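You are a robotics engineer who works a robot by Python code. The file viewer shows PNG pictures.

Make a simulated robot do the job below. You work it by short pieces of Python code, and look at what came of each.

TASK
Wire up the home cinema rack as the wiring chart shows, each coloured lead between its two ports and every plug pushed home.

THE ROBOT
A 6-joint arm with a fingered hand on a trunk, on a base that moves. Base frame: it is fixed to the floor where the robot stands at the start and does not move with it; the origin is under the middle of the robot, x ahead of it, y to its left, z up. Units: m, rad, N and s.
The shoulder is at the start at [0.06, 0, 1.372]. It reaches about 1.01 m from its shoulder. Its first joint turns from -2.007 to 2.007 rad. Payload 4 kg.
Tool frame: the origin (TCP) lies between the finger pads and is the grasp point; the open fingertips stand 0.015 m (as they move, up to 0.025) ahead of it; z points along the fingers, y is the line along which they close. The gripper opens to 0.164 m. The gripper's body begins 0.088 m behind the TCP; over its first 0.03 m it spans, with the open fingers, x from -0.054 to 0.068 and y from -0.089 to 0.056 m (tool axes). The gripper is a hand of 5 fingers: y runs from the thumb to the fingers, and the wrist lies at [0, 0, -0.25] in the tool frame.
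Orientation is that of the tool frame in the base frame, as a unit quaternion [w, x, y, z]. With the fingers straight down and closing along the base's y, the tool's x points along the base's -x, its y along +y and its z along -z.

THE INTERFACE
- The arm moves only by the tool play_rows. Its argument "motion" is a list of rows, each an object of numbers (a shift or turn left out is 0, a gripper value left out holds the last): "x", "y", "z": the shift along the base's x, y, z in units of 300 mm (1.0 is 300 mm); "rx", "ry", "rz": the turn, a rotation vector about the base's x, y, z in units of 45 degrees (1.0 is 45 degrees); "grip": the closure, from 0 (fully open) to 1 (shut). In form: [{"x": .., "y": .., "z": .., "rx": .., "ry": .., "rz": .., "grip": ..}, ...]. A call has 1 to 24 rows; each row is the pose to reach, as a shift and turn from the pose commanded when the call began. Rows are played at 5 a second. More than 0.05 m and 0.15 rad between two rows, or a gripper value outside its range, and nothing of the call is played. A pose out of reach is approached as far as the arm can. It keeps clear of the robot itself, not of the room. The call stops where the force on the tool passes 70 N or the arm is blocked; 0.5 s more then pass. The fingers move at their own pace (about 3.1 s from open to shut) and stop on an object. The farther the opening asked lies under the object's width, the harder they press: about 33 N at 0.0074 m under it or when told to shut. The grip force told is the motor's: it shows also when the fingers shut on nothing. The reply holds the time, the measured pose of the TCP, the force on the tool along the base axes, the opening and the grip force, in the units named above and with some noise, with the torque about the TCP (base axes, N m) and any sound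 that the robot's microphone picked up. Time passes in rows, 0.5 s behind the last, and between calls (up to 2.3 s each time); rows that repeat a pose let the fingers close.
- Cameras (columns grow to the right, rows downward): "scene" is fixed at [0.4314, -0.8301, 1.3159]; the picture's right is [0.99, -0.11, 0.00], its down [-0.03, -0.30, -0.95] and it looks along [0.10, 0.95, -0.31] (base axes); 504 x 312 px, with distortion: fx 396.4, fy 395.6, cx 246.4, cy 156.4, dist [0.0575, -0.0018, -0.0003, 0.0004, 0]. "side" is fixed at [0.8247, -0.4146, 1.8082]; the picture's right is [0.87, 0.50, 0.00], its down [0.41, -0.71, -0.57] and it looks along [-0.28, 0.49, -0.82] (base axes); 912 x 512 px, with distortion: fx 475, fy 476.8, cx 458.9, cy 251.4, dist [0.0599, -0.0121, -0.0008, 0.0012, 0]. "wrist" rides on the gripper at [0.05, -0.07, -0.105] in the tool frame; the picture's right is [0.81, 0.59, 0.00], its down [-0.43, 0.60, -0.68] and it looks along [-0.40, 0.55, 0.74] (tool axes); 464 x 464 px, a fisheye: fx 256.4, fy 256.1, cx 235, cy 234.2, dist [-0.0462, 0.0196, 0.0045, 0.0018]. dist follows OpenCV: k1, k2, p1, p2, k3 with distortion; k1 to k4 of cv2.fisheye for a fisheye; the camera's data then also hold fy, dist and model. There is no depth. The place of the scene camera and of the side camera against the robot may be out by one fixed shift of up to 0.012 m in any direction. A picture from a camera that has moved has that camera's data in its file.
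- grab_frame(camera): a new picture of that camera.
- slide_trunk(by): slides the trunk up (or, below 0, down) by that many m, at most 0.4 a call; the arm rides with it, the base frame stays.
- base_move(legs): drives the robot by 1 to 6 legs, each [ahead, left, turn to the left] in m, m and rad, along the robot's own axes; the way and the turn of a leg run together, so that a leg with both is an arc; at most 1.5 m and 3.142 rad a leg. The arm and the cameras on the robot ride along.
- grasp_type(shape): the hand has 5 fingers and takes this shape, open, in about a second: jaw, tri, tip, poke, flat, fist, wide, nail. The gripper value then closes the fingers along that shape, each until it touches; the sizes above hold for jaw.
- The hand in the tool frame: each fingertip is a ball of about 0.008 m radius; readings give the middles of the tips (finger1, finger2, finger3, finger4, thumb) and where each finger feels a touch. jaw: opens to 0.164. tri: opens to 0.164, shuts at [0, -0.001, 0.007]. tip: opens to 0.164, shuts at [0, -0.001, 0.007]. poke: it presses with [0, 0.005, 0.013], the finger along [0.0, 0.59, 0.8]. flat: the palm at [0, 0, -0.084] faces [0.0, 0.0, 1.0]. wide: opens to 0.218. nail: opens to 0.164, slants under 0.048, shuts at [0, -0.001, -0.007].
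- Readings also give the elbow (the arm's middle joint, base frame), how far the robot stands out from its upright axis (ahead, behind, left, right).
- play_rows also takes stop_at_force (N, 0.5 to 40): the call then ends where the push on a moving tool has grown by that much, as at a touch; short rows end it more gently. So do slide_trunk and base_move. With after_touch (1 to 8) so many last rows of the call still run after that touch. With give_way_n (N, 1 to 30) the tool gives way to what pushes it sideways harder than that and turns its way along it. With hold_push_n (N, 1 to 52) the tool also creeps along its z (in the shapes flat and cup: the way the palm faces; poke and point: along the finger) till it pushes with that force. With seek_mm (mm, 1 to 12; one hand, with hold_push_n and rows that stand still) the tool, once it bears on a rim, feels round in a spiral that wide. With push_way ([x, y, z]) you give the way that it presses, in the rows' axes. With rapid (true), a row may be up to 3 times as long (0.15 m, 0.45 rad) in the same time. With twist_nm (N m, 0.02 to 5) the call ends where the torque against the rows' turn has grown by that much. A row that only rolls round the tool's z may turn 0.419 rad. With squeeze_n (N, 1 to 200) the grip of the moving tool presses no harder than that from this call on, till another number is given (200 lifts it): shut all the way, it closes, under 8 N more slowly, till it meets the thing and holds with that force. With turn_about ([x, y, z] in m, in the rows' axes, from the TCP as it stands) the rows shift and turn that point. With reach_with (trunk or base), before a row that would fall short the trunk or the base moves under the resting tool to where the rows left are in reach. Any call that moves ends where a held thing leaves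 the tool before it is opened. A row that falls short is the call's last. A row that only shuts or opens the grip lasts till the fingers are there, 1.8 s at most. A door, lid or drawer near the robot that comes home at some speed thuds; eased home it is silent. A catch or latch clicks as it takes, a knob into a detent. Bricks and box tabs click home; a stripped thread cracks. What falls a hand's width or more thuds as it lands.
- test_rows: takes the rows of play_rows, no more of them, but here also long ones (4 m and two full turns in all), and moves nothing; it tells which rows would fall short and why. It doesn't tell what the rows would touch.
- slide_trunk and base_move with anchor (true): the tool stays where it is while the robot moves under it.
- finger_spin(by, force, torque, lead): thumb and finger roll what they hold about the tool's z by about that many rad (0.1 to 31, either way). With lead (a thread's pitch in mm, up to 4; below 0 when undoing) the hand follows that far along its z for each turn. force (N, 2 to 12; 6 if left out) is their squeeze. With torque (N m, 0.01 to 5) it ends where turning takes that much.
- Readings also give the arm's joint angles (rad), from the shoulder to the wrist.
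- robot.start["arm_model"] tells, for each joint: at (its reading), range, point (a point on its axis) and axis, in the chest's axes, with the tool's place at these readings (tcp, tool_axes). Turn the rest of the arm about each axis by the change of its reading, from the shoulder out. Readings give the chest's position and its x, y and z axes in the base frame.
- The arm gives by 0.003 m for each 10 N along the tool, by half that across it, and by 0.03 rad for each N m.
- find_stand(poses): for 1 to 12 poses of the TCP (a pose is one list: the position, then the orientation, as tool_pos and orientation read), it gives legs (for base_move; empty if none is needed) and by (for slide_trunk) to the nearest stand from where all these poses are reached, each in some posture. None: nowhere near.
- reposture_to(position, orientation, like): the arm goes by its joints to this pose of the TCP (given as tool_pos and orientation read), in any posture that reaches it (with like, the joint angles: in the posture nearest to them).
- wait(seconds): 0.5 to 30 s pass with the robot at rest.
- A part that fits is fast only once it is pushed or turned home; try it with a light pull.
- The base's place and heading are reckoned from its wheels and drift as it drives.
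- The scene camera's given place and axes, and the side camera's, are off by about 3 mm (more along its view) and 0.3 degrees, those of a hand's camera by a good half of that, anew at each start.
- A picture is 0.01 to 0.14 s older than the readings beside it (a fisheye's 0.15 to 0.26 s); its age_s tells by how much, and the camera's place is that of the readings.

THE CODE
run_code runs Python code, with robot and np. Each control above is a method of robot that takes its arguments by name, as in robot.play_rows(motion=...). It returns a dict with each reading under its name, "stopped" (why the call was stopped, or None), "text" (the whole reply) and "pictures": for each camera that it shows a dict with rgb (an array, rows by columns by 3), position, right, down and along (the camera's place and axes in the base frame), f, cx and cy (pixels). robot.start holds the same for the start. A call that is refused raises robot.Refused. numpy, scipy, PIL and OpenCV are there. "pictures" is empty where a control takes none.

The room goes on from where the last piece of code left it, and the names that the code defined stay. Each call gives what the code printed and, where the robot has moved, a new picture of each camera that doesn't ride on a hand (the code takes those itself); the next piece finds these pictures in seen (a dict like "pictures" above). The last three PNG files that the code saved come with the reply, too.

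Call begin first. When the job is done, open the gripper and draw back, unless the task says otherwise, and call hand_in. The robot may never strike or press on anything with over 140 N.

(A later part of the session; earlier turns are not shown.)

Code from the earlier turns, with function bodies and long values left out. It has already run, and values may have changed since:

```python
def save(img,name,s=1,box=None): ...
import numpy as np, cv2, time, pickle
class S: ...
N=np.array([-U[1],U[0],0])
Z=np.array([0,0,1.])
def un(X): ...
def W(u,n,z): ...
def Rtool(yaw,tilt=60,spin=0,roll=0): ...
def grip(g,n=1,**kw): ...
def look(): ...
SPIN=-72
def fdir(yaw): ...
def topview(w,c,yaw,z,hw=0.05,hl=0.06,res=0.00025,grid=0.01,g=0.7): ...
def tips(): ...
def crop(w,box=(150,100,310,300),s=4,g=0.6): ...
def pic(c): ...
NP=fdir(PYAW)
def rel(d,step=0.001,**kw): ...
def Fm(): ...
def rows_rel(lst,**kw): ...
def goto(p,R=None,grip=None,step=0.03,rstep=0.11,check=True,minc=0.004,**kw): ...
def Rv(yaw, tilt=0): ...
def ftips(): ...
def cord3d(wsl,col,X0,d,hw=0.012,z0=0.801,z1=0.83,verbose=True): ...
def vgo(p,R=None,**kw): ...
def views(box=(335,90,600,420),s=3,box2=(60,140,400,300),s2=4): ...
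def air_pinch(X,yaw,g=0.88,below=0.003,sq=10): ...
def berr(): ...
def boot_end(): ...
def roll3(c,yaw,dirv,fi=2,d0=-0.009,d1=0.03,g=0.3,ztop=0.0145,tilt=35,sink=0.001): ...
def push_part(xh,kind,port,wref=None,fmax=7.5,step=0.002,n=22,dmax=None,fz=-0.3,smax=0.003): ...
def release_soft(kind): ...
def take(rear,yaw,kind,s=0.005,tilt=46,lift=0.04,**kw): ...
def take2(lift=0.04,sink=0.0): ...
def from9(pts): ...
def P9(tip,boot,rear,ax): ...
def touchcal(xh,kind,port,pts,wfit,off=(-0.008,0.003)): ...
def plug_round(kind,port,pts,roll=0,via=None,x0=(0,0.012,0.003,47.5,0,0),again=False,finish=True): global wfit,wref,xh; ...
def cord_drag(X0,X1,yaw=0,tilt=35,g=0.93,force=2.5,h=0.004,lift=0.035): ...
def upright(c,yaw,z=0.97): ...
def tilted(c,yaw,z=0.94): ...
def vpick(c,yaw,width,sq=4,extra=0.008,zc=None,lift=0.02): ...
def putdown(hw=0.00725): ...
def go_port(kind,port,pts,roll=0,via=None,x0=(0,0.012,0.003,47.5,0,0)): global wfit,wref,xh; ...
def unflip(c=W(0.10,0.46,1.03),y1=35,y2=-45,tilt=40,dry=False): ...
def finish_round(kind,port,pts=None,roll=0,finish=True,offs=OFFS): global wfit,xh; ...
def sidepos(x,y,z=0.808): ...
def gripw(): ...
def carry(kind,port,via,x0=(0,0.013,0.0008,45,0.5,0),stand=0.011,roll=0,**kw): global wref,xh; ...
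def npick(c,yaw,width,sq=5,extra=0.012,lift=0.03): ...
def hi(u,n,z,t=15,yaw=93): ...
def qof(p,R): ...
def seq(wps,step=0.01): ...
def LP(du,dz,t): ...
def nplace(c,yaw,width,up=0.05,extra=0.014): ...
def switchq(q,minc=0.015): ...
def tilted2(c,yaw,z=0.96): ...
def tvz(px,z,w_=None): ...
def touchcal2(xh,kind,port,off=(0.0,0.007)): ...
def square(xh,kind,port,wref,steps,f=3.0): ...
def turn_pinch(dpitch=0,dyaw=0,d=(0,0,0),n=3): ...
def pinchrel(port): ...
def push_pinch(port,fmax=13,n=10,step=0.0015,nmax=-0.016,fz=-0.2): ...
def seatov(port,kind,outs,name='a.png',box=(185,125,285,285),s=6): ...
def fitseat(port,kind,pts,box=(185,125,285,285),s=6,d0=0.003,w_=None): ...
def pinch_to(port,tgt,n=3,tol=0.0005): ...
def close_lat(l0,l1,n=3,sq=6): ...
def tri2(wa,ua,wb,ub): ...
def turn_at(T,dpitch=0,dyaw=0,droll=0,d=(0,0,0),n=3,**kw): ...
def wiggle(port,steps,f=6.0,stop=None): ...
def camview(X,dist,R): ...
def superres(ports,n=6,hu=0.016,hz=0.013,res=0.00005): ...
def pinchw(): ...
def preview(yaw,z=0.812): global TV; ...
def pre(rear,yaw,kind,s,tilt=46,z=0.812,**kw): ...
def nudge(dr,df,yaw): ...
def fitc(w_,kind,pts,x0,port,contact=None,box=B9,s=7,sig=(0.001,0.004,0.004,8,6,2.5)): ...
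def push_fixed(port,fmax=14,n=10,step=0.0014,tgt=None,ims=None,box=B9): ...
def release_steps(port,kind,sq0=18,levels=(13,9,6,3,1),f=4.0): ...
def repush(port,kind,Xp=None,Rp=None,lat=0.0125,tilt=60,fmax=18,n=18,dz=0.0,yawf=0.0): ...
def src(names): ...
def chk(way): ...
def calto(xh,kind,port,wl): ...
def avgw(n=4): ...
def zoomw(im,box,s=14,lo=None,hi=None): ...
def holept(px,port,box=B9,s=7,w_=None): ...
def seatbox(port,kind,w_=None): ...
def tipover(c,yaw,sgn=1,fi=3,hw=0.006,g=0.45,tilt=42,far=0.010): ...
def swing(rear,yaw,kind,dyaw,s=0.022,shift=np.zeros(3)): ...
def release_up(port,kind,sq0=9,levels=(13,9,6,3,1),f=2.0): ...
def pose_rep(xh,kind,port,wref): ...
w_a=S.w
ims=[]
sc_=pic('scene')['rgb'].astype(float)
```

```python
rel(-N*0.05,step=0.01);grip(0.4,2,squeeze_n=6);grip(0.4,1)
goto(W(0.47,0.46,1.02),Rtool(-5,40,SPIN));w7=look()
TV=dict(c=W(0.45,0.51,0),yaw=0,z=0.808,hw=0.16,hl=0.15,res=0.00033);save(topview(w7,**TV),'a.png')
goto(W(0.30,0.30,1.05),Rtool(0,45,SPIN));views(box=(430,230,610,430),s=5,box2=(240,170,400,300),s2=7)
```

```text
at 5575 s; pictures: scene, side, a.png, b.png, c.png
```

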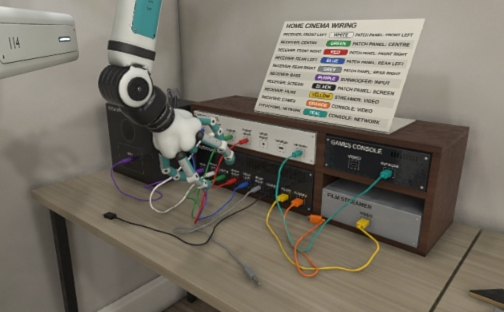

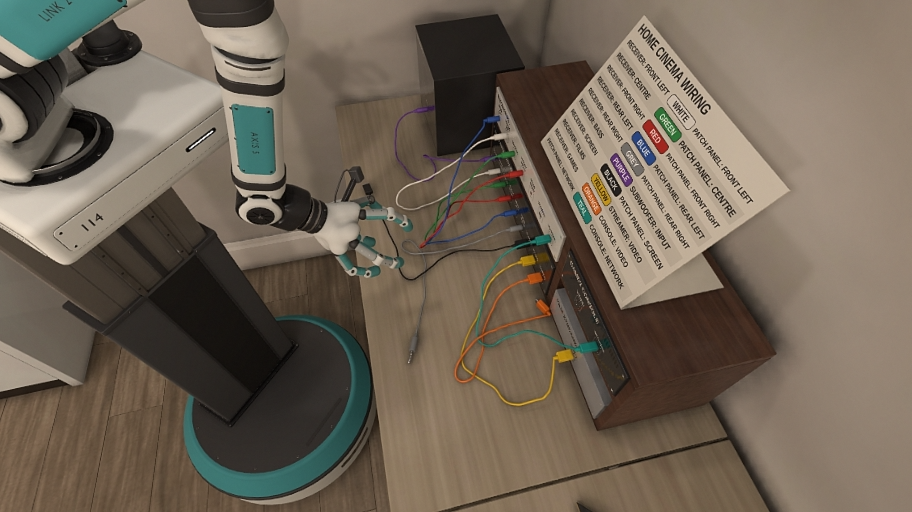

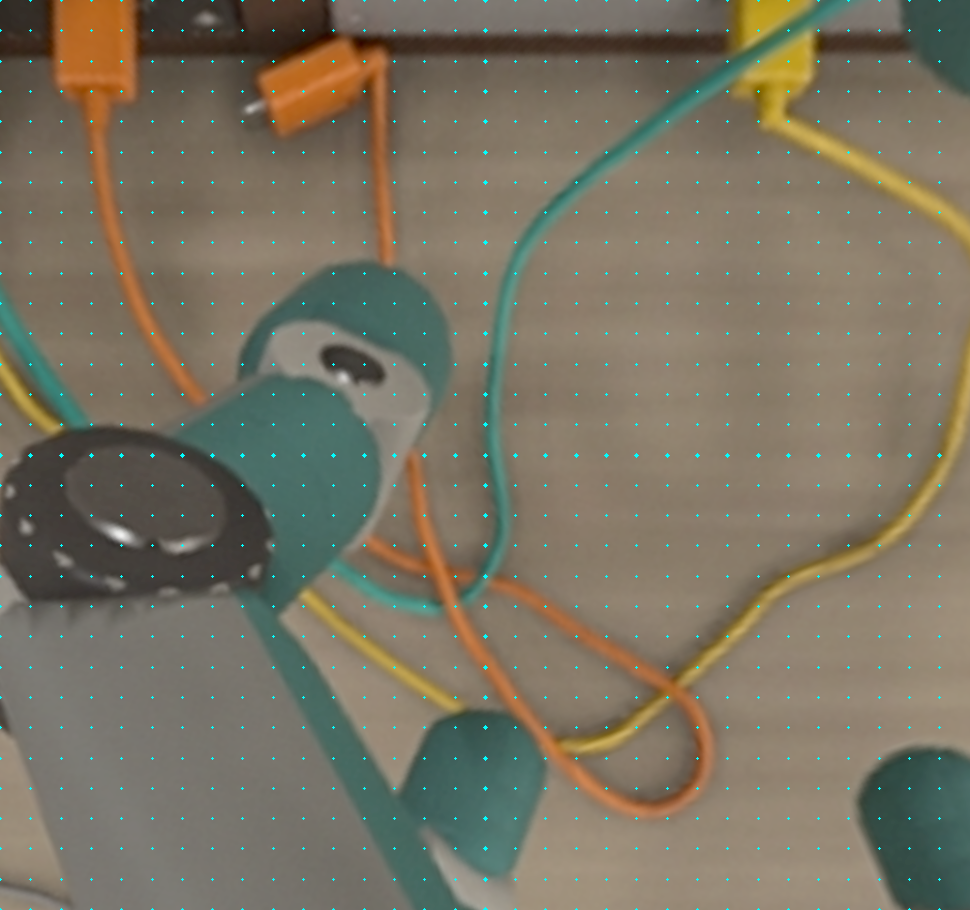

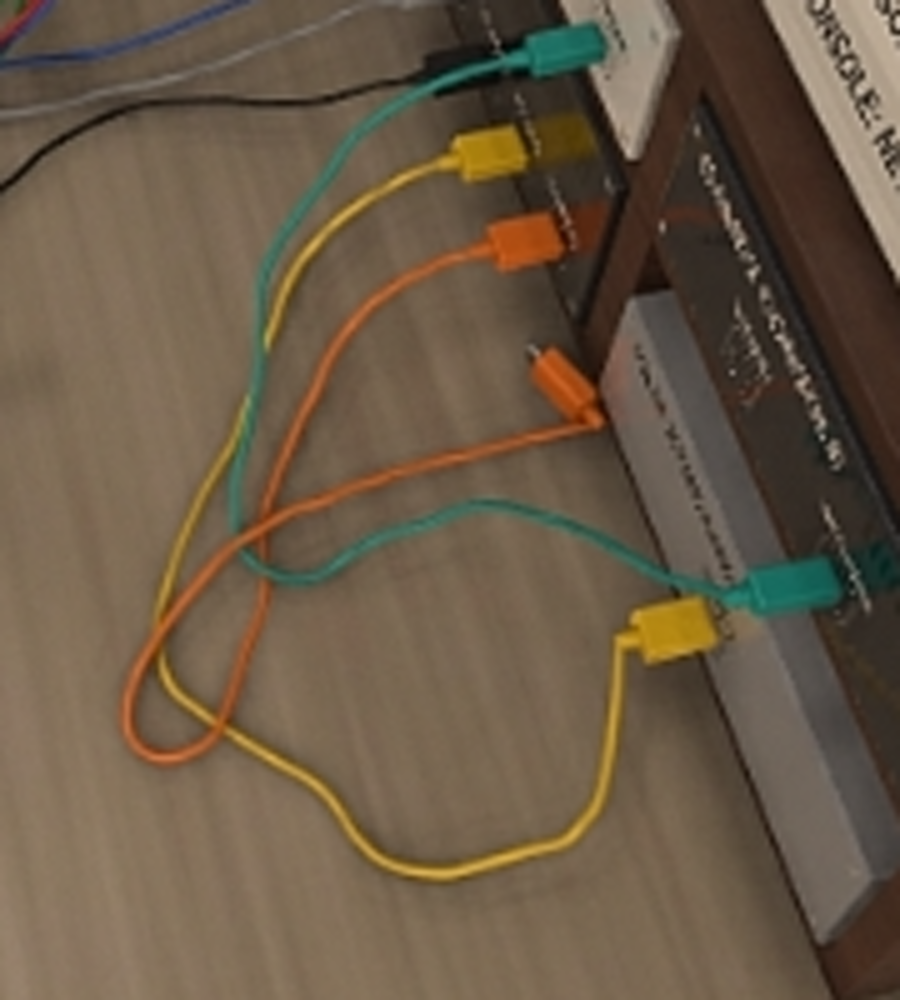

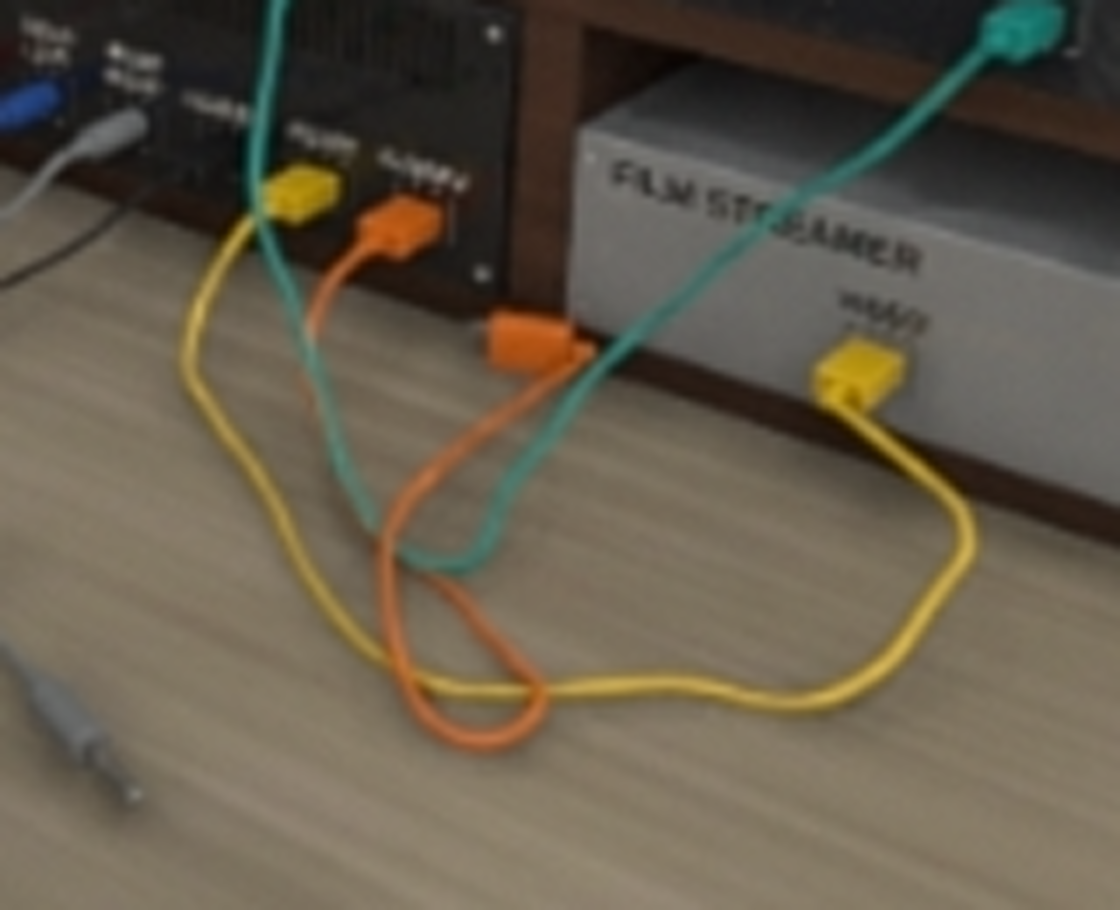

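```python
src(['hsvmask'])
upright(W(0.42,0.33,0),30,z=1.0);print(S.q)
wsl=[]
for u,n,y in [(0.43,0.42,30),(0.49,0.40,60),(0.47,0.40,-10)]:
    vgo(W(u,n,0.975),Rv(y));wsl.append(look())
TV=dict(c=W(0.46,0.45,0),yaw=0,z=0.815,hw=0.08,hl=0.09,res=0.00036)
save(np.hstack([topview(w_,**TV) for w_ in wsl]),'a.png')
```

```text
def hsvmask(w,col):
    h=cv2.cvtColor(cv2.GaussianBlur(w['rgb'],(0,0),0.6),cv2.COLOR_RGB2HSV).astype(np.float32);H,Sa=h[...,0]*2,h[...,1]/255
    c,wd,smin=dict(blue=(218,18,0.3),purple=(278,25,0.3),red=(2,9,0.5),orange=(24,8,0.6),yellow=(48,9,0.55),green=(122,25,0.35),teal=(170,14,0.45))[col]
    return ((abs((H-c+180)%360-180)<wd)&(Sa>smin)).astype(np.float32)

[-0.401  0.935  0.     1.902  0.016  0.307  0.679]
at 5590 s; pictures: scene, side, a.png
```

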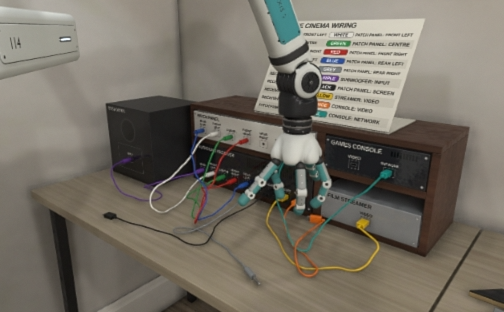

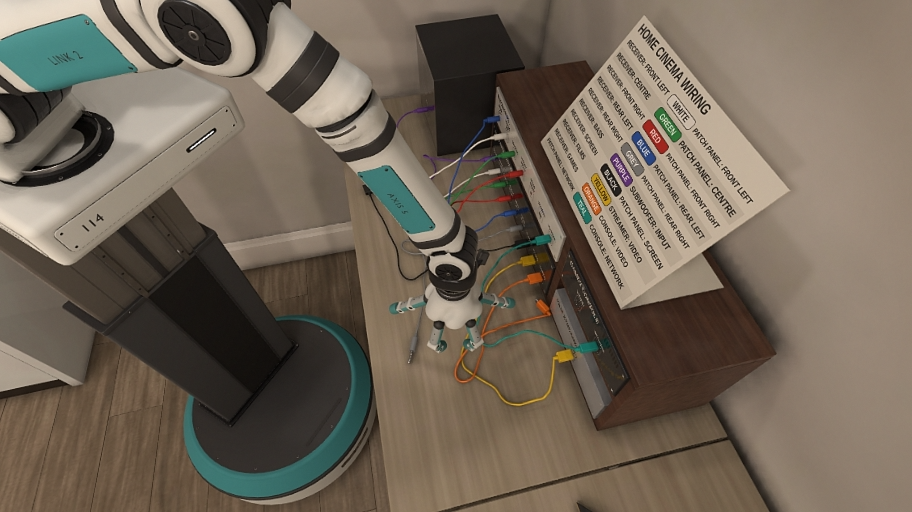

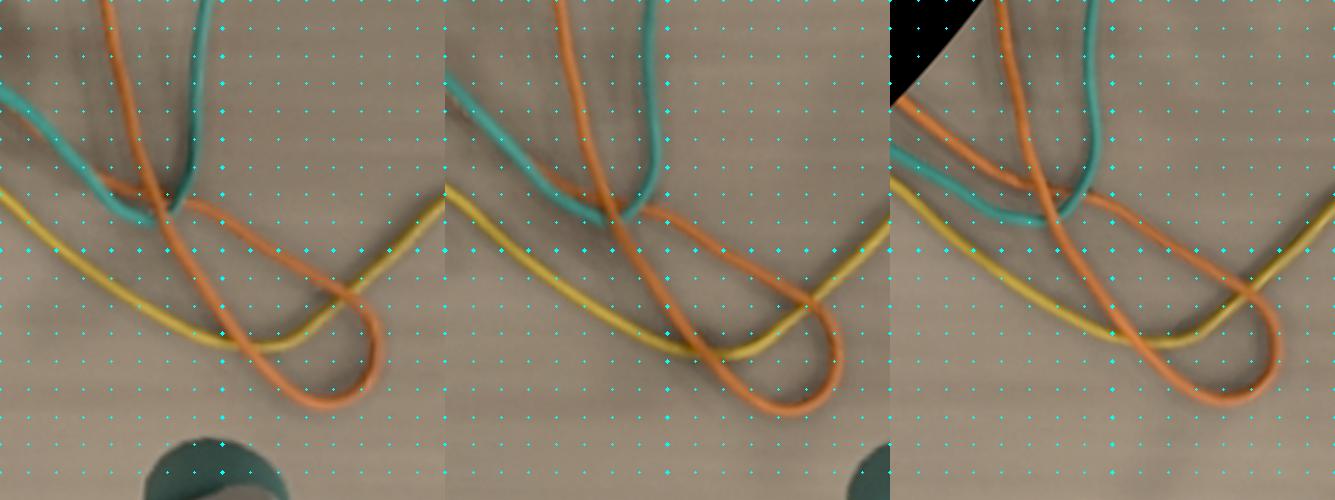

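```python
wl_=wsl+[w7]
for u,n in [(0.445,0.449),(0.451,0.439),(0.458,0.428)]:
    X=cord3d(wl_,'orange',W(u,n,0),fdir(33),hw=0.008,z0=0.803,z1=0.835)
```

```text
[0.445  0.449  0.8178] score 3.07 of 4
[0.4517 0.4394 0.8174] score 2.99 of 4
[0.459  0.4287 0.8162] score 2.98 of 4
at 5590 s; pictures: none, as the robot has not moved
```

```python
X=W(0.4517,0.4394,0.8174)
grip(0.88,2,squeeze_n=10);grip(0.88,1)
vgo(X+Z*0.09,Rv(17));air_pinch(X,17,g=0.88,below=0.002,sq=10);w_p=S.w
rel(Z*0.045,step=0.006);look();ftips();print(np.round(Fm(),1))
save(np.hstack([crop(x_,(160,130,330,310),2,0.7) for x_ in (S.w0,w_p,S.w)]),'a.png');views(box=(430,230,610,430),s=4,box2=(240,170,400,300),s2=6)
```

```text
[-0.8 -0.5 -0.2] [ 0.1 -0.1 -0.2]
tip [[89, -29, 5], [6, 6, 4], [-6, 7, 5], [-93, -29, 4], [0, -8, 3]] 0.0109 10.2 None
tip [[90, -29, 5], [6, 6, 4], [-6, 7, 5], [-93, -29, 4], [0, -8, 3]] 0.0109 9.9 None
[-0.1  0.1 -0.1]
at 5606 s; pictures: scene, side, a.png, b.png, c.png
```

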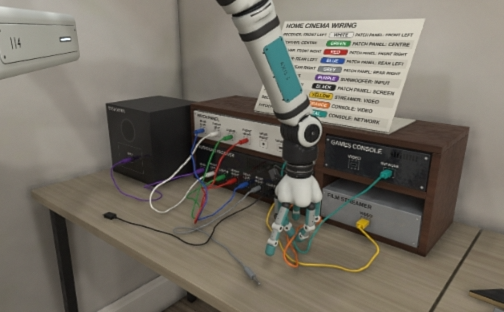

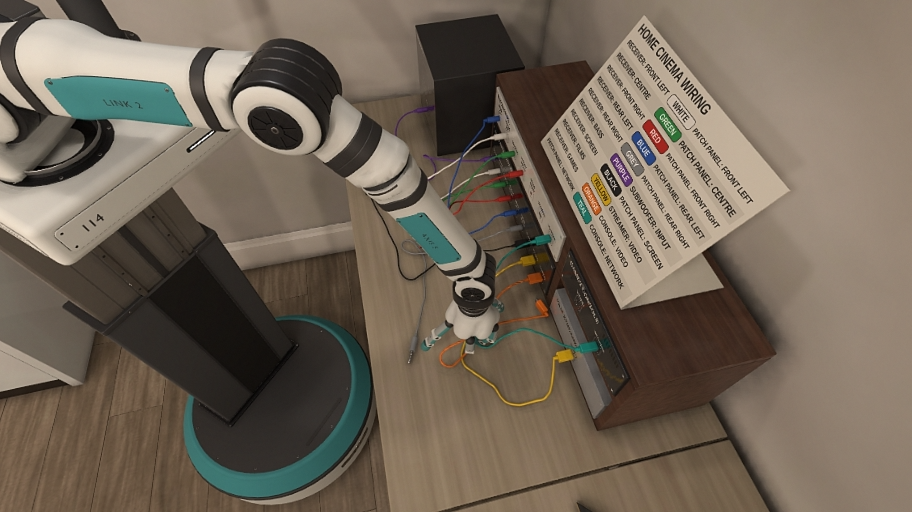

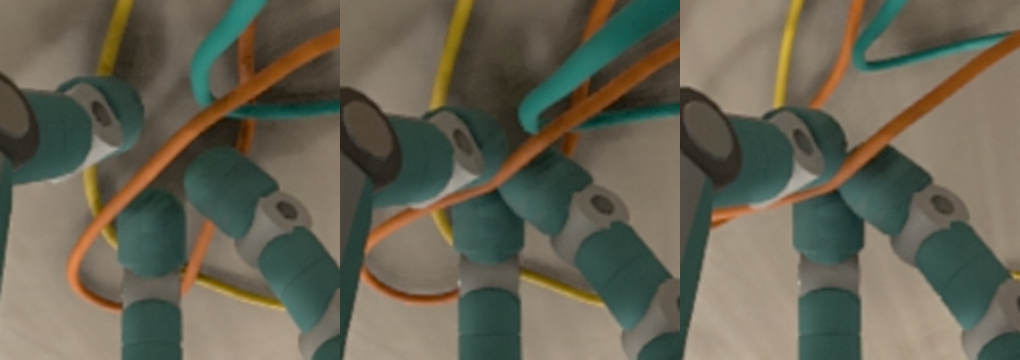

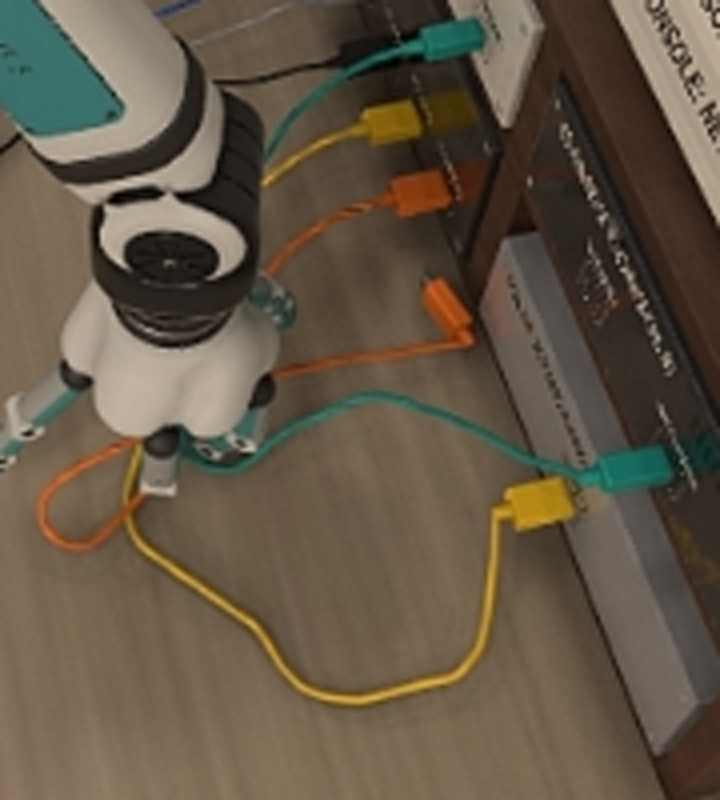

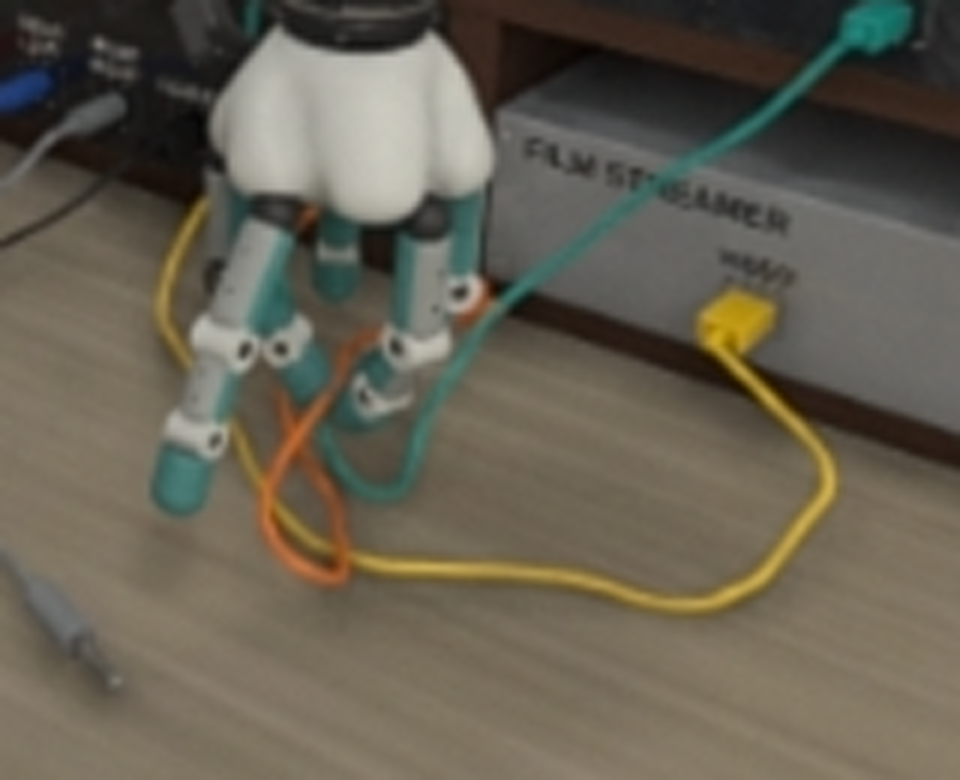

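```python
rel(Z*0.05,step=0.008);vgo(W(0.485,0.345,0.905),Rv(17),step=0.006,stop_at_force=3);look();print(un(S.p),np.round(Fm(),1))
save(S.w['rgb'],'a.png',2);views(box=(400,230,610,430),s=4,box2=(220,170,400,300),s2=6)
```

```text
[0.4861 0.3438 0.9021] [-0.2  0.3 -0.6]
at 5613 s; pictures: scene, side, a.png, b.png, c.png
```

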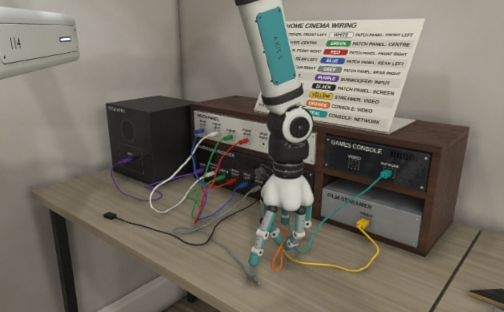

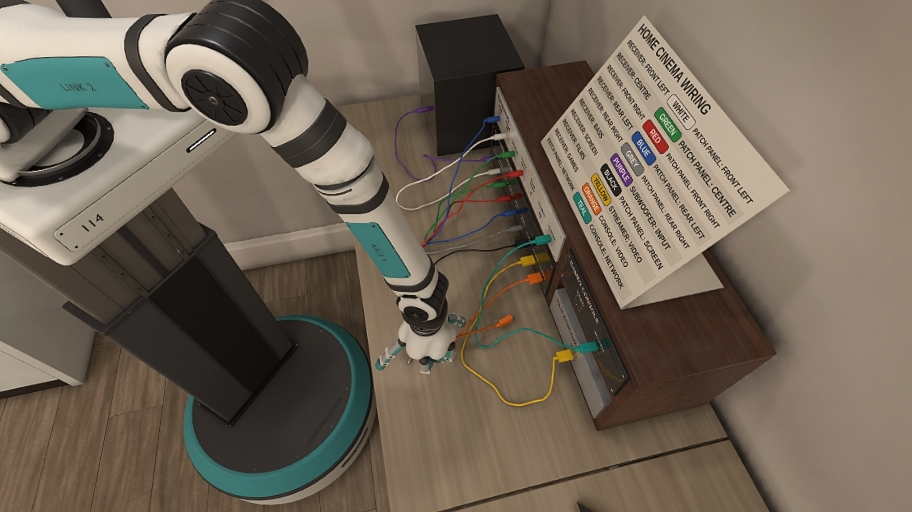

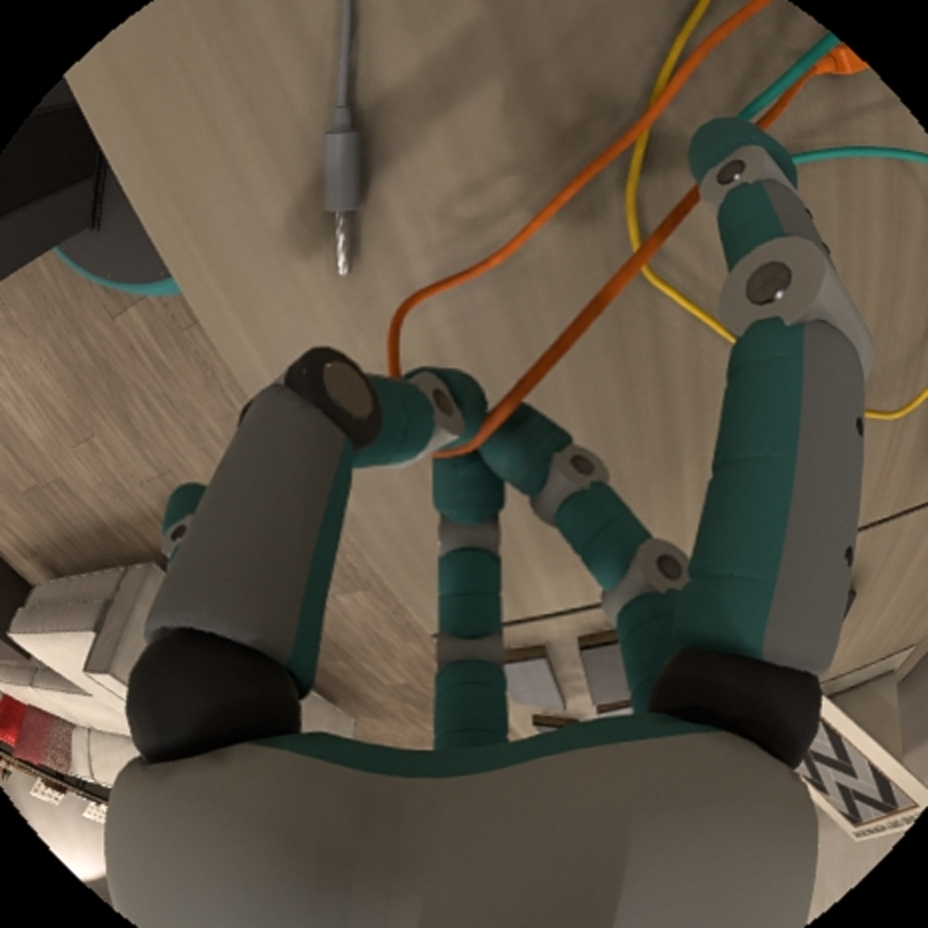

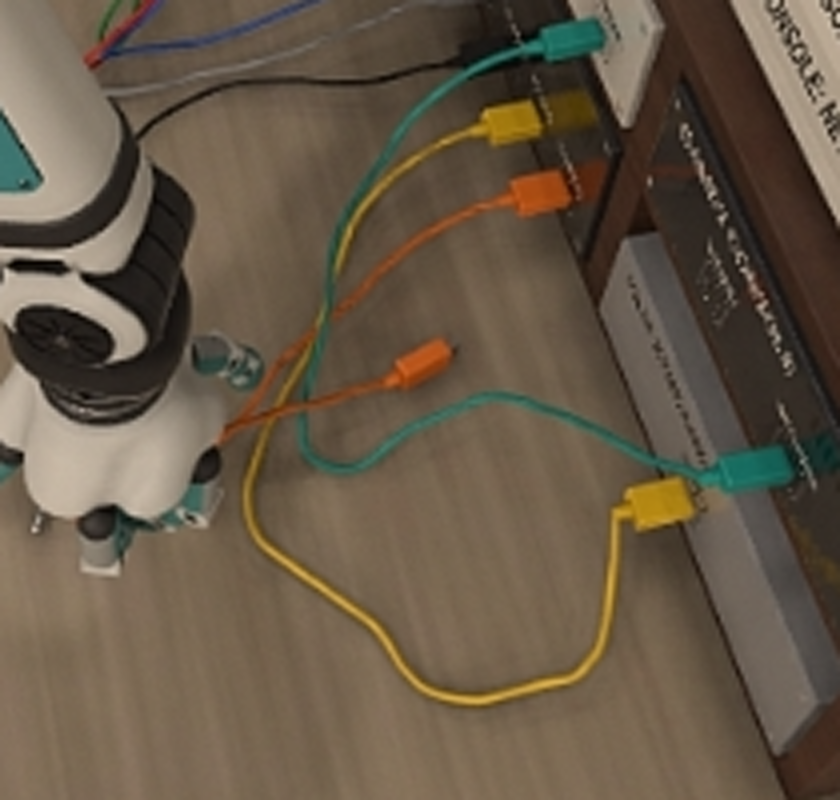

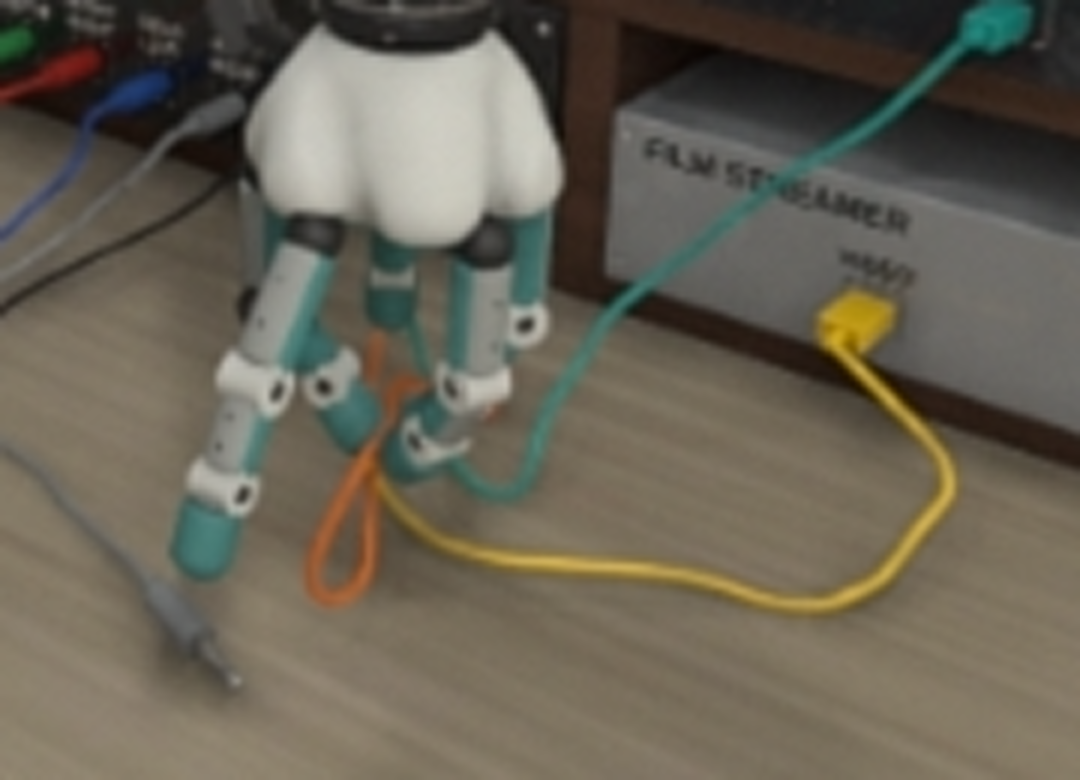

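```python
r=vgo(W(0.53,0.285,0.955),Rv(25),step=0.005,stop_at_force=1.8);look();print(un(S.p),np.round(Fm(),1),r['stopped'])
save(S.w['rgb'],'a.png',2);views(box=(400,230,610,430),s=4,box2=(220,170,400,300),s2=6)
```

```text
[0.5256 0.2919 0.9494] [-0.7  1.  -0.4] stopped in row 19: the force on the tool changed by as much as was asked; the commanded pose now lies on the row's line, as far along as the tool got
at 5618 s; pictures: scene, side, a.png, b.png, c.png
```

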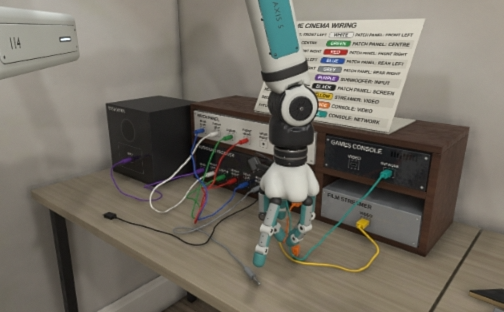

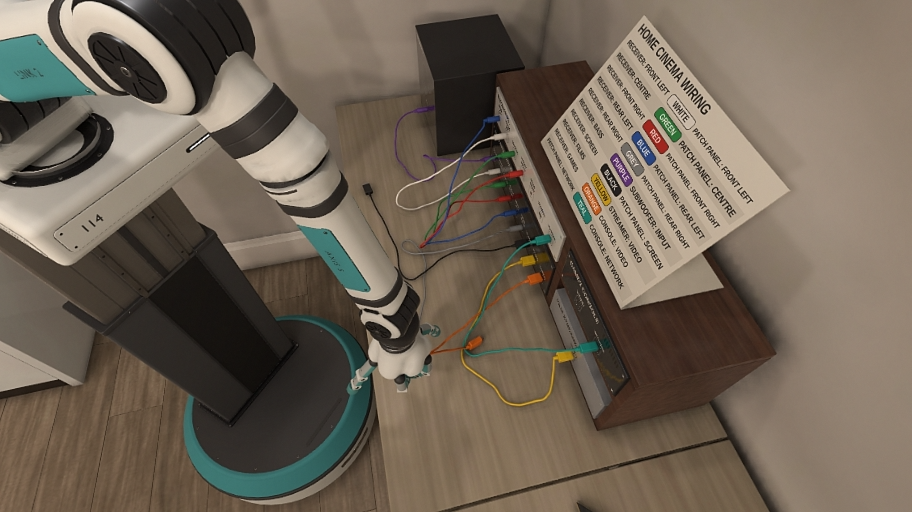

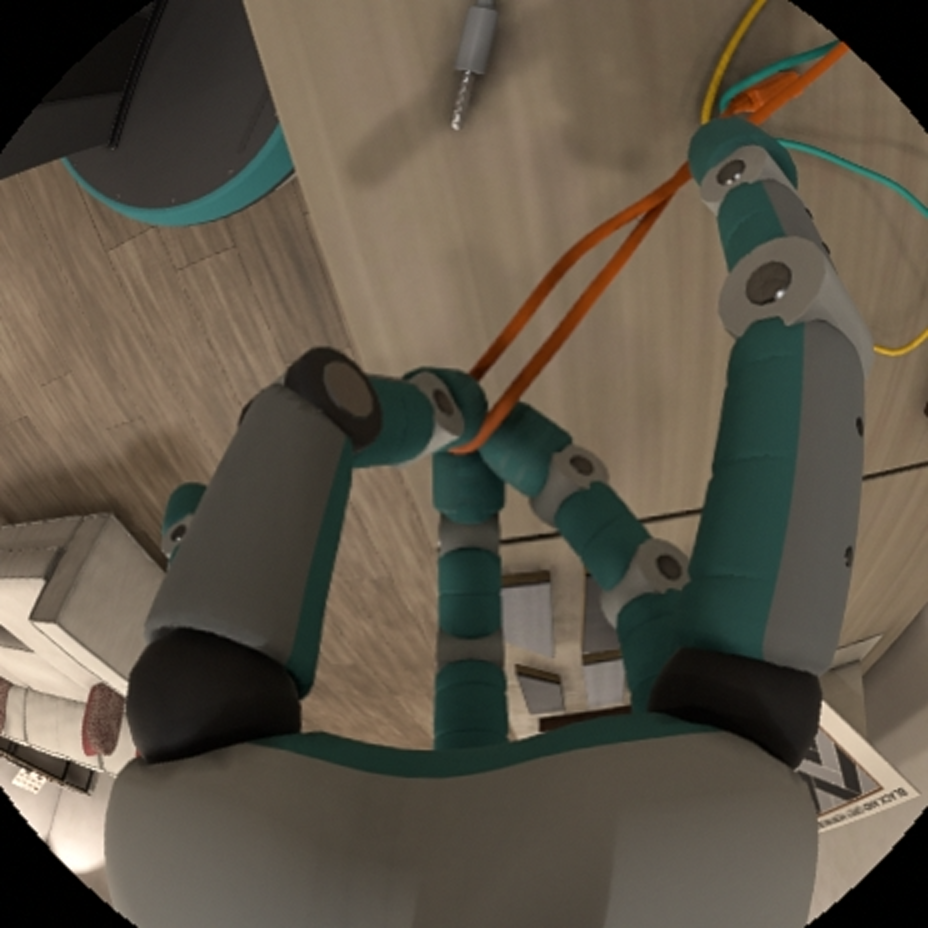

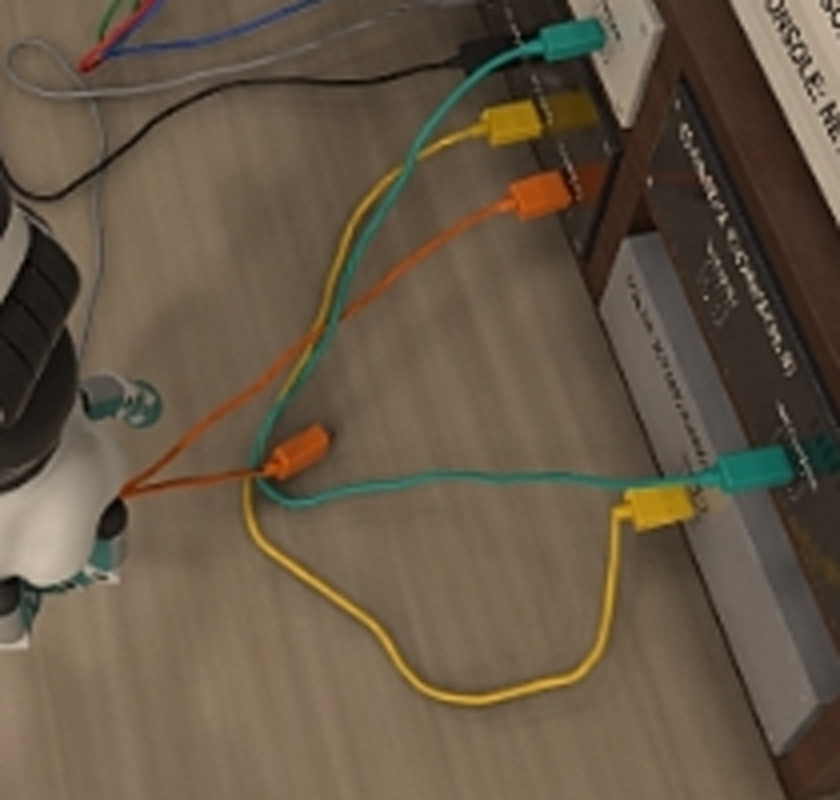

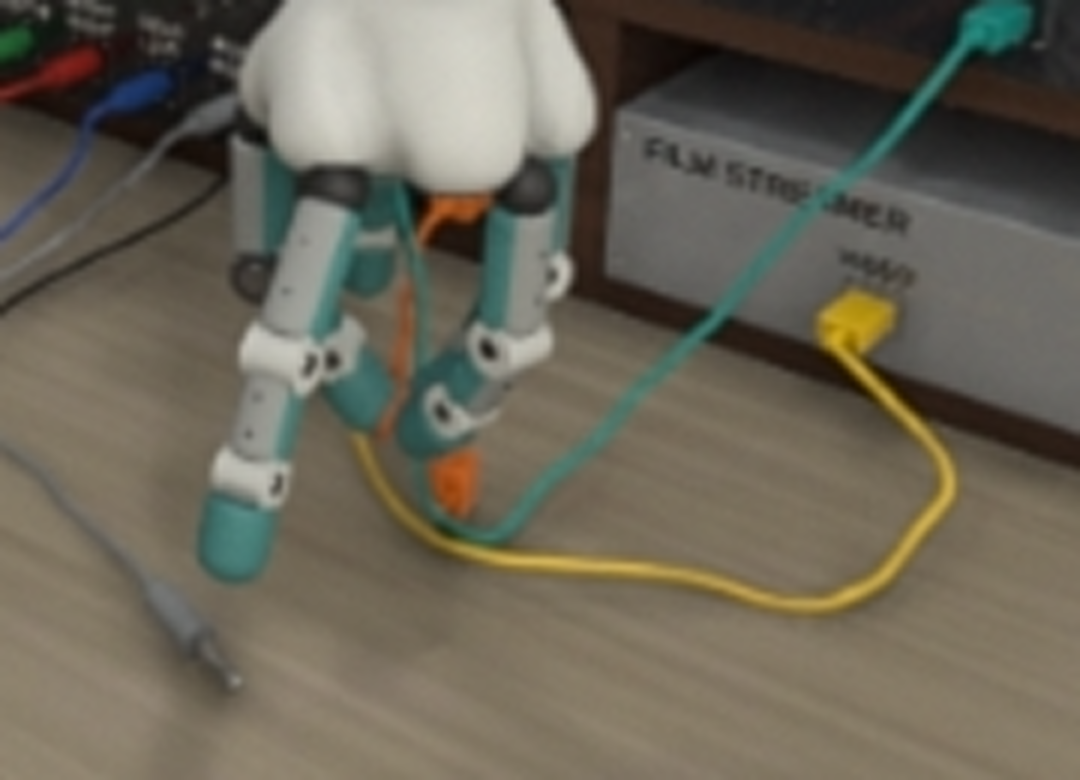

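```python
r=vgo(W(0.495,0.32,1.015),Rv(25),step=0.005,stop_at_force=2);r=vgo(W(0.465,0.345,1.07),Rv(25),step=0.005,stop_at_force=2);look();print(un(S.p),np.round(Fm(),1),r['stopped'])
save(S.w['rgb'],'a.png',2);views(box=(400,230,610,430),s=4,box2=(220,150,400,300),s2=6)
```

```text
[0.4645 0.3426 1.0698] [ 0.  -0.4 -0.3] None
at 5626 s; pictures: scene, side, a.png, b.png, c.png
```

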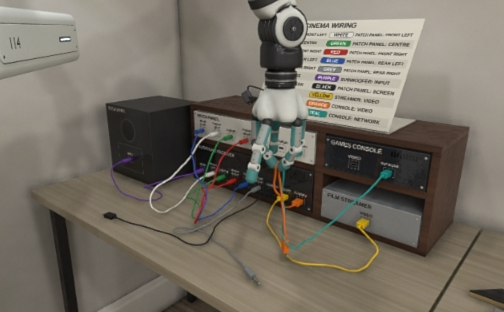

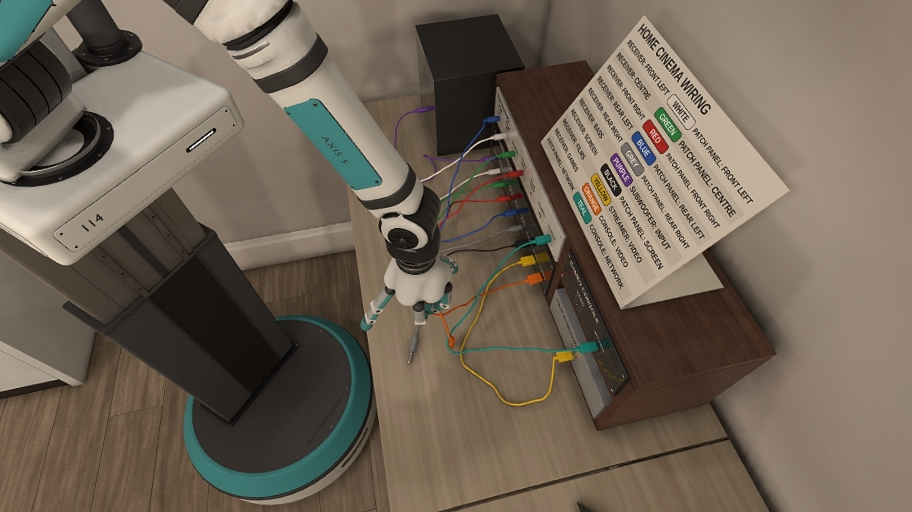

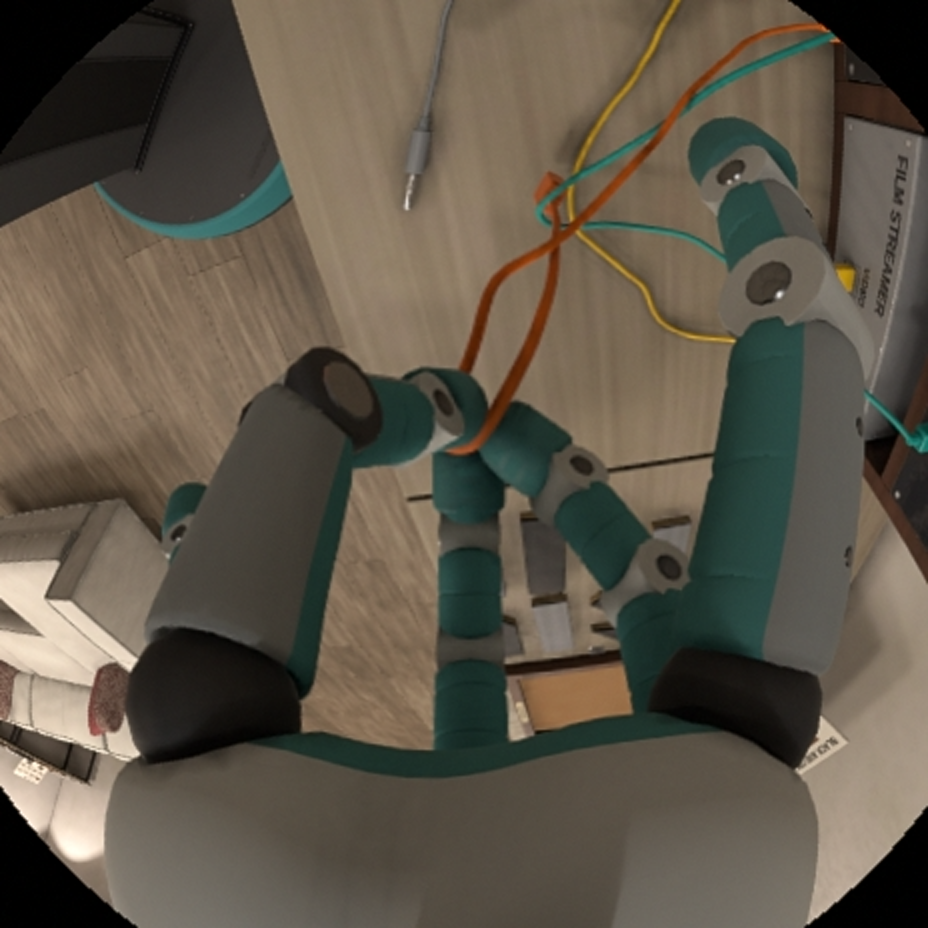

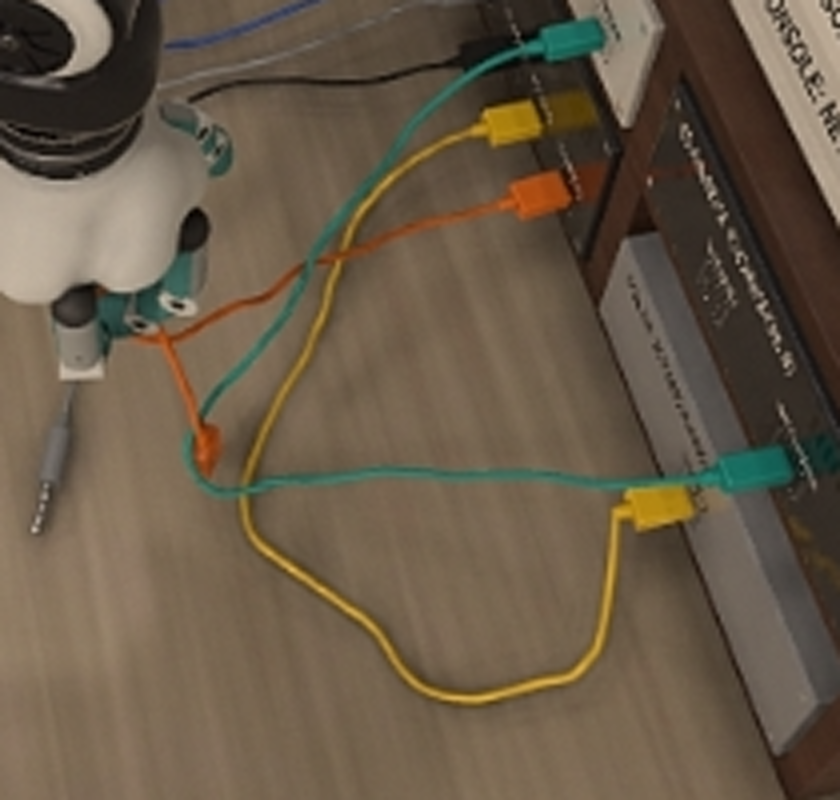

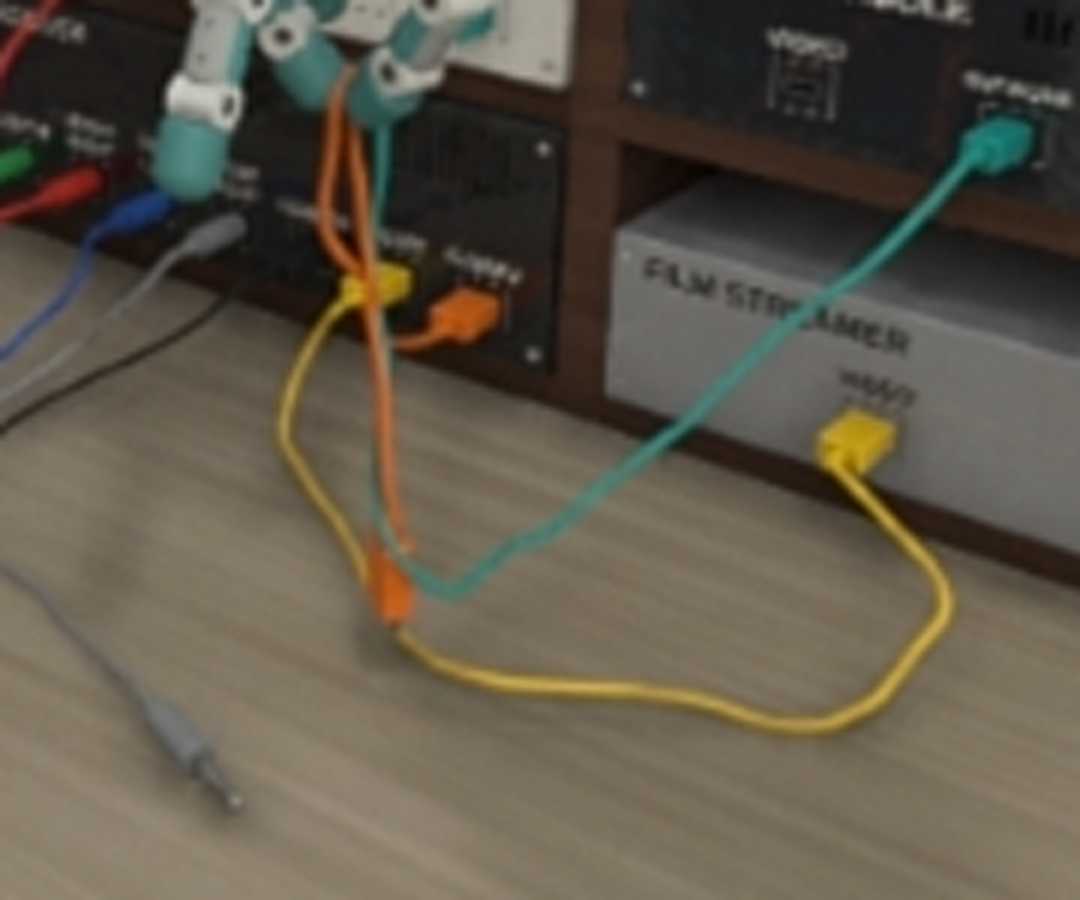

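```python
r=vgo(W(0.44,0.445,1.085),Rv(35),step=0.005,stop_at_force=2);r=vgo(W(0.43,0.46,1.15),Rv(35),step=0.005,stop_at_force=2);look();print(un(S.p),np.round(Fm(),1),r['stopped'])
save(S.w['rgb'],'a.png',2);views(box=(400,230,610,430),s=4,box2=(220,130,400,300),s2=6)
```

```text
[0.4309 0.4604 1.1478] [-0.2 -0.2 -0.4] None
at 5636 s; pictures: scene, side, a.png, b.png, c.png
```

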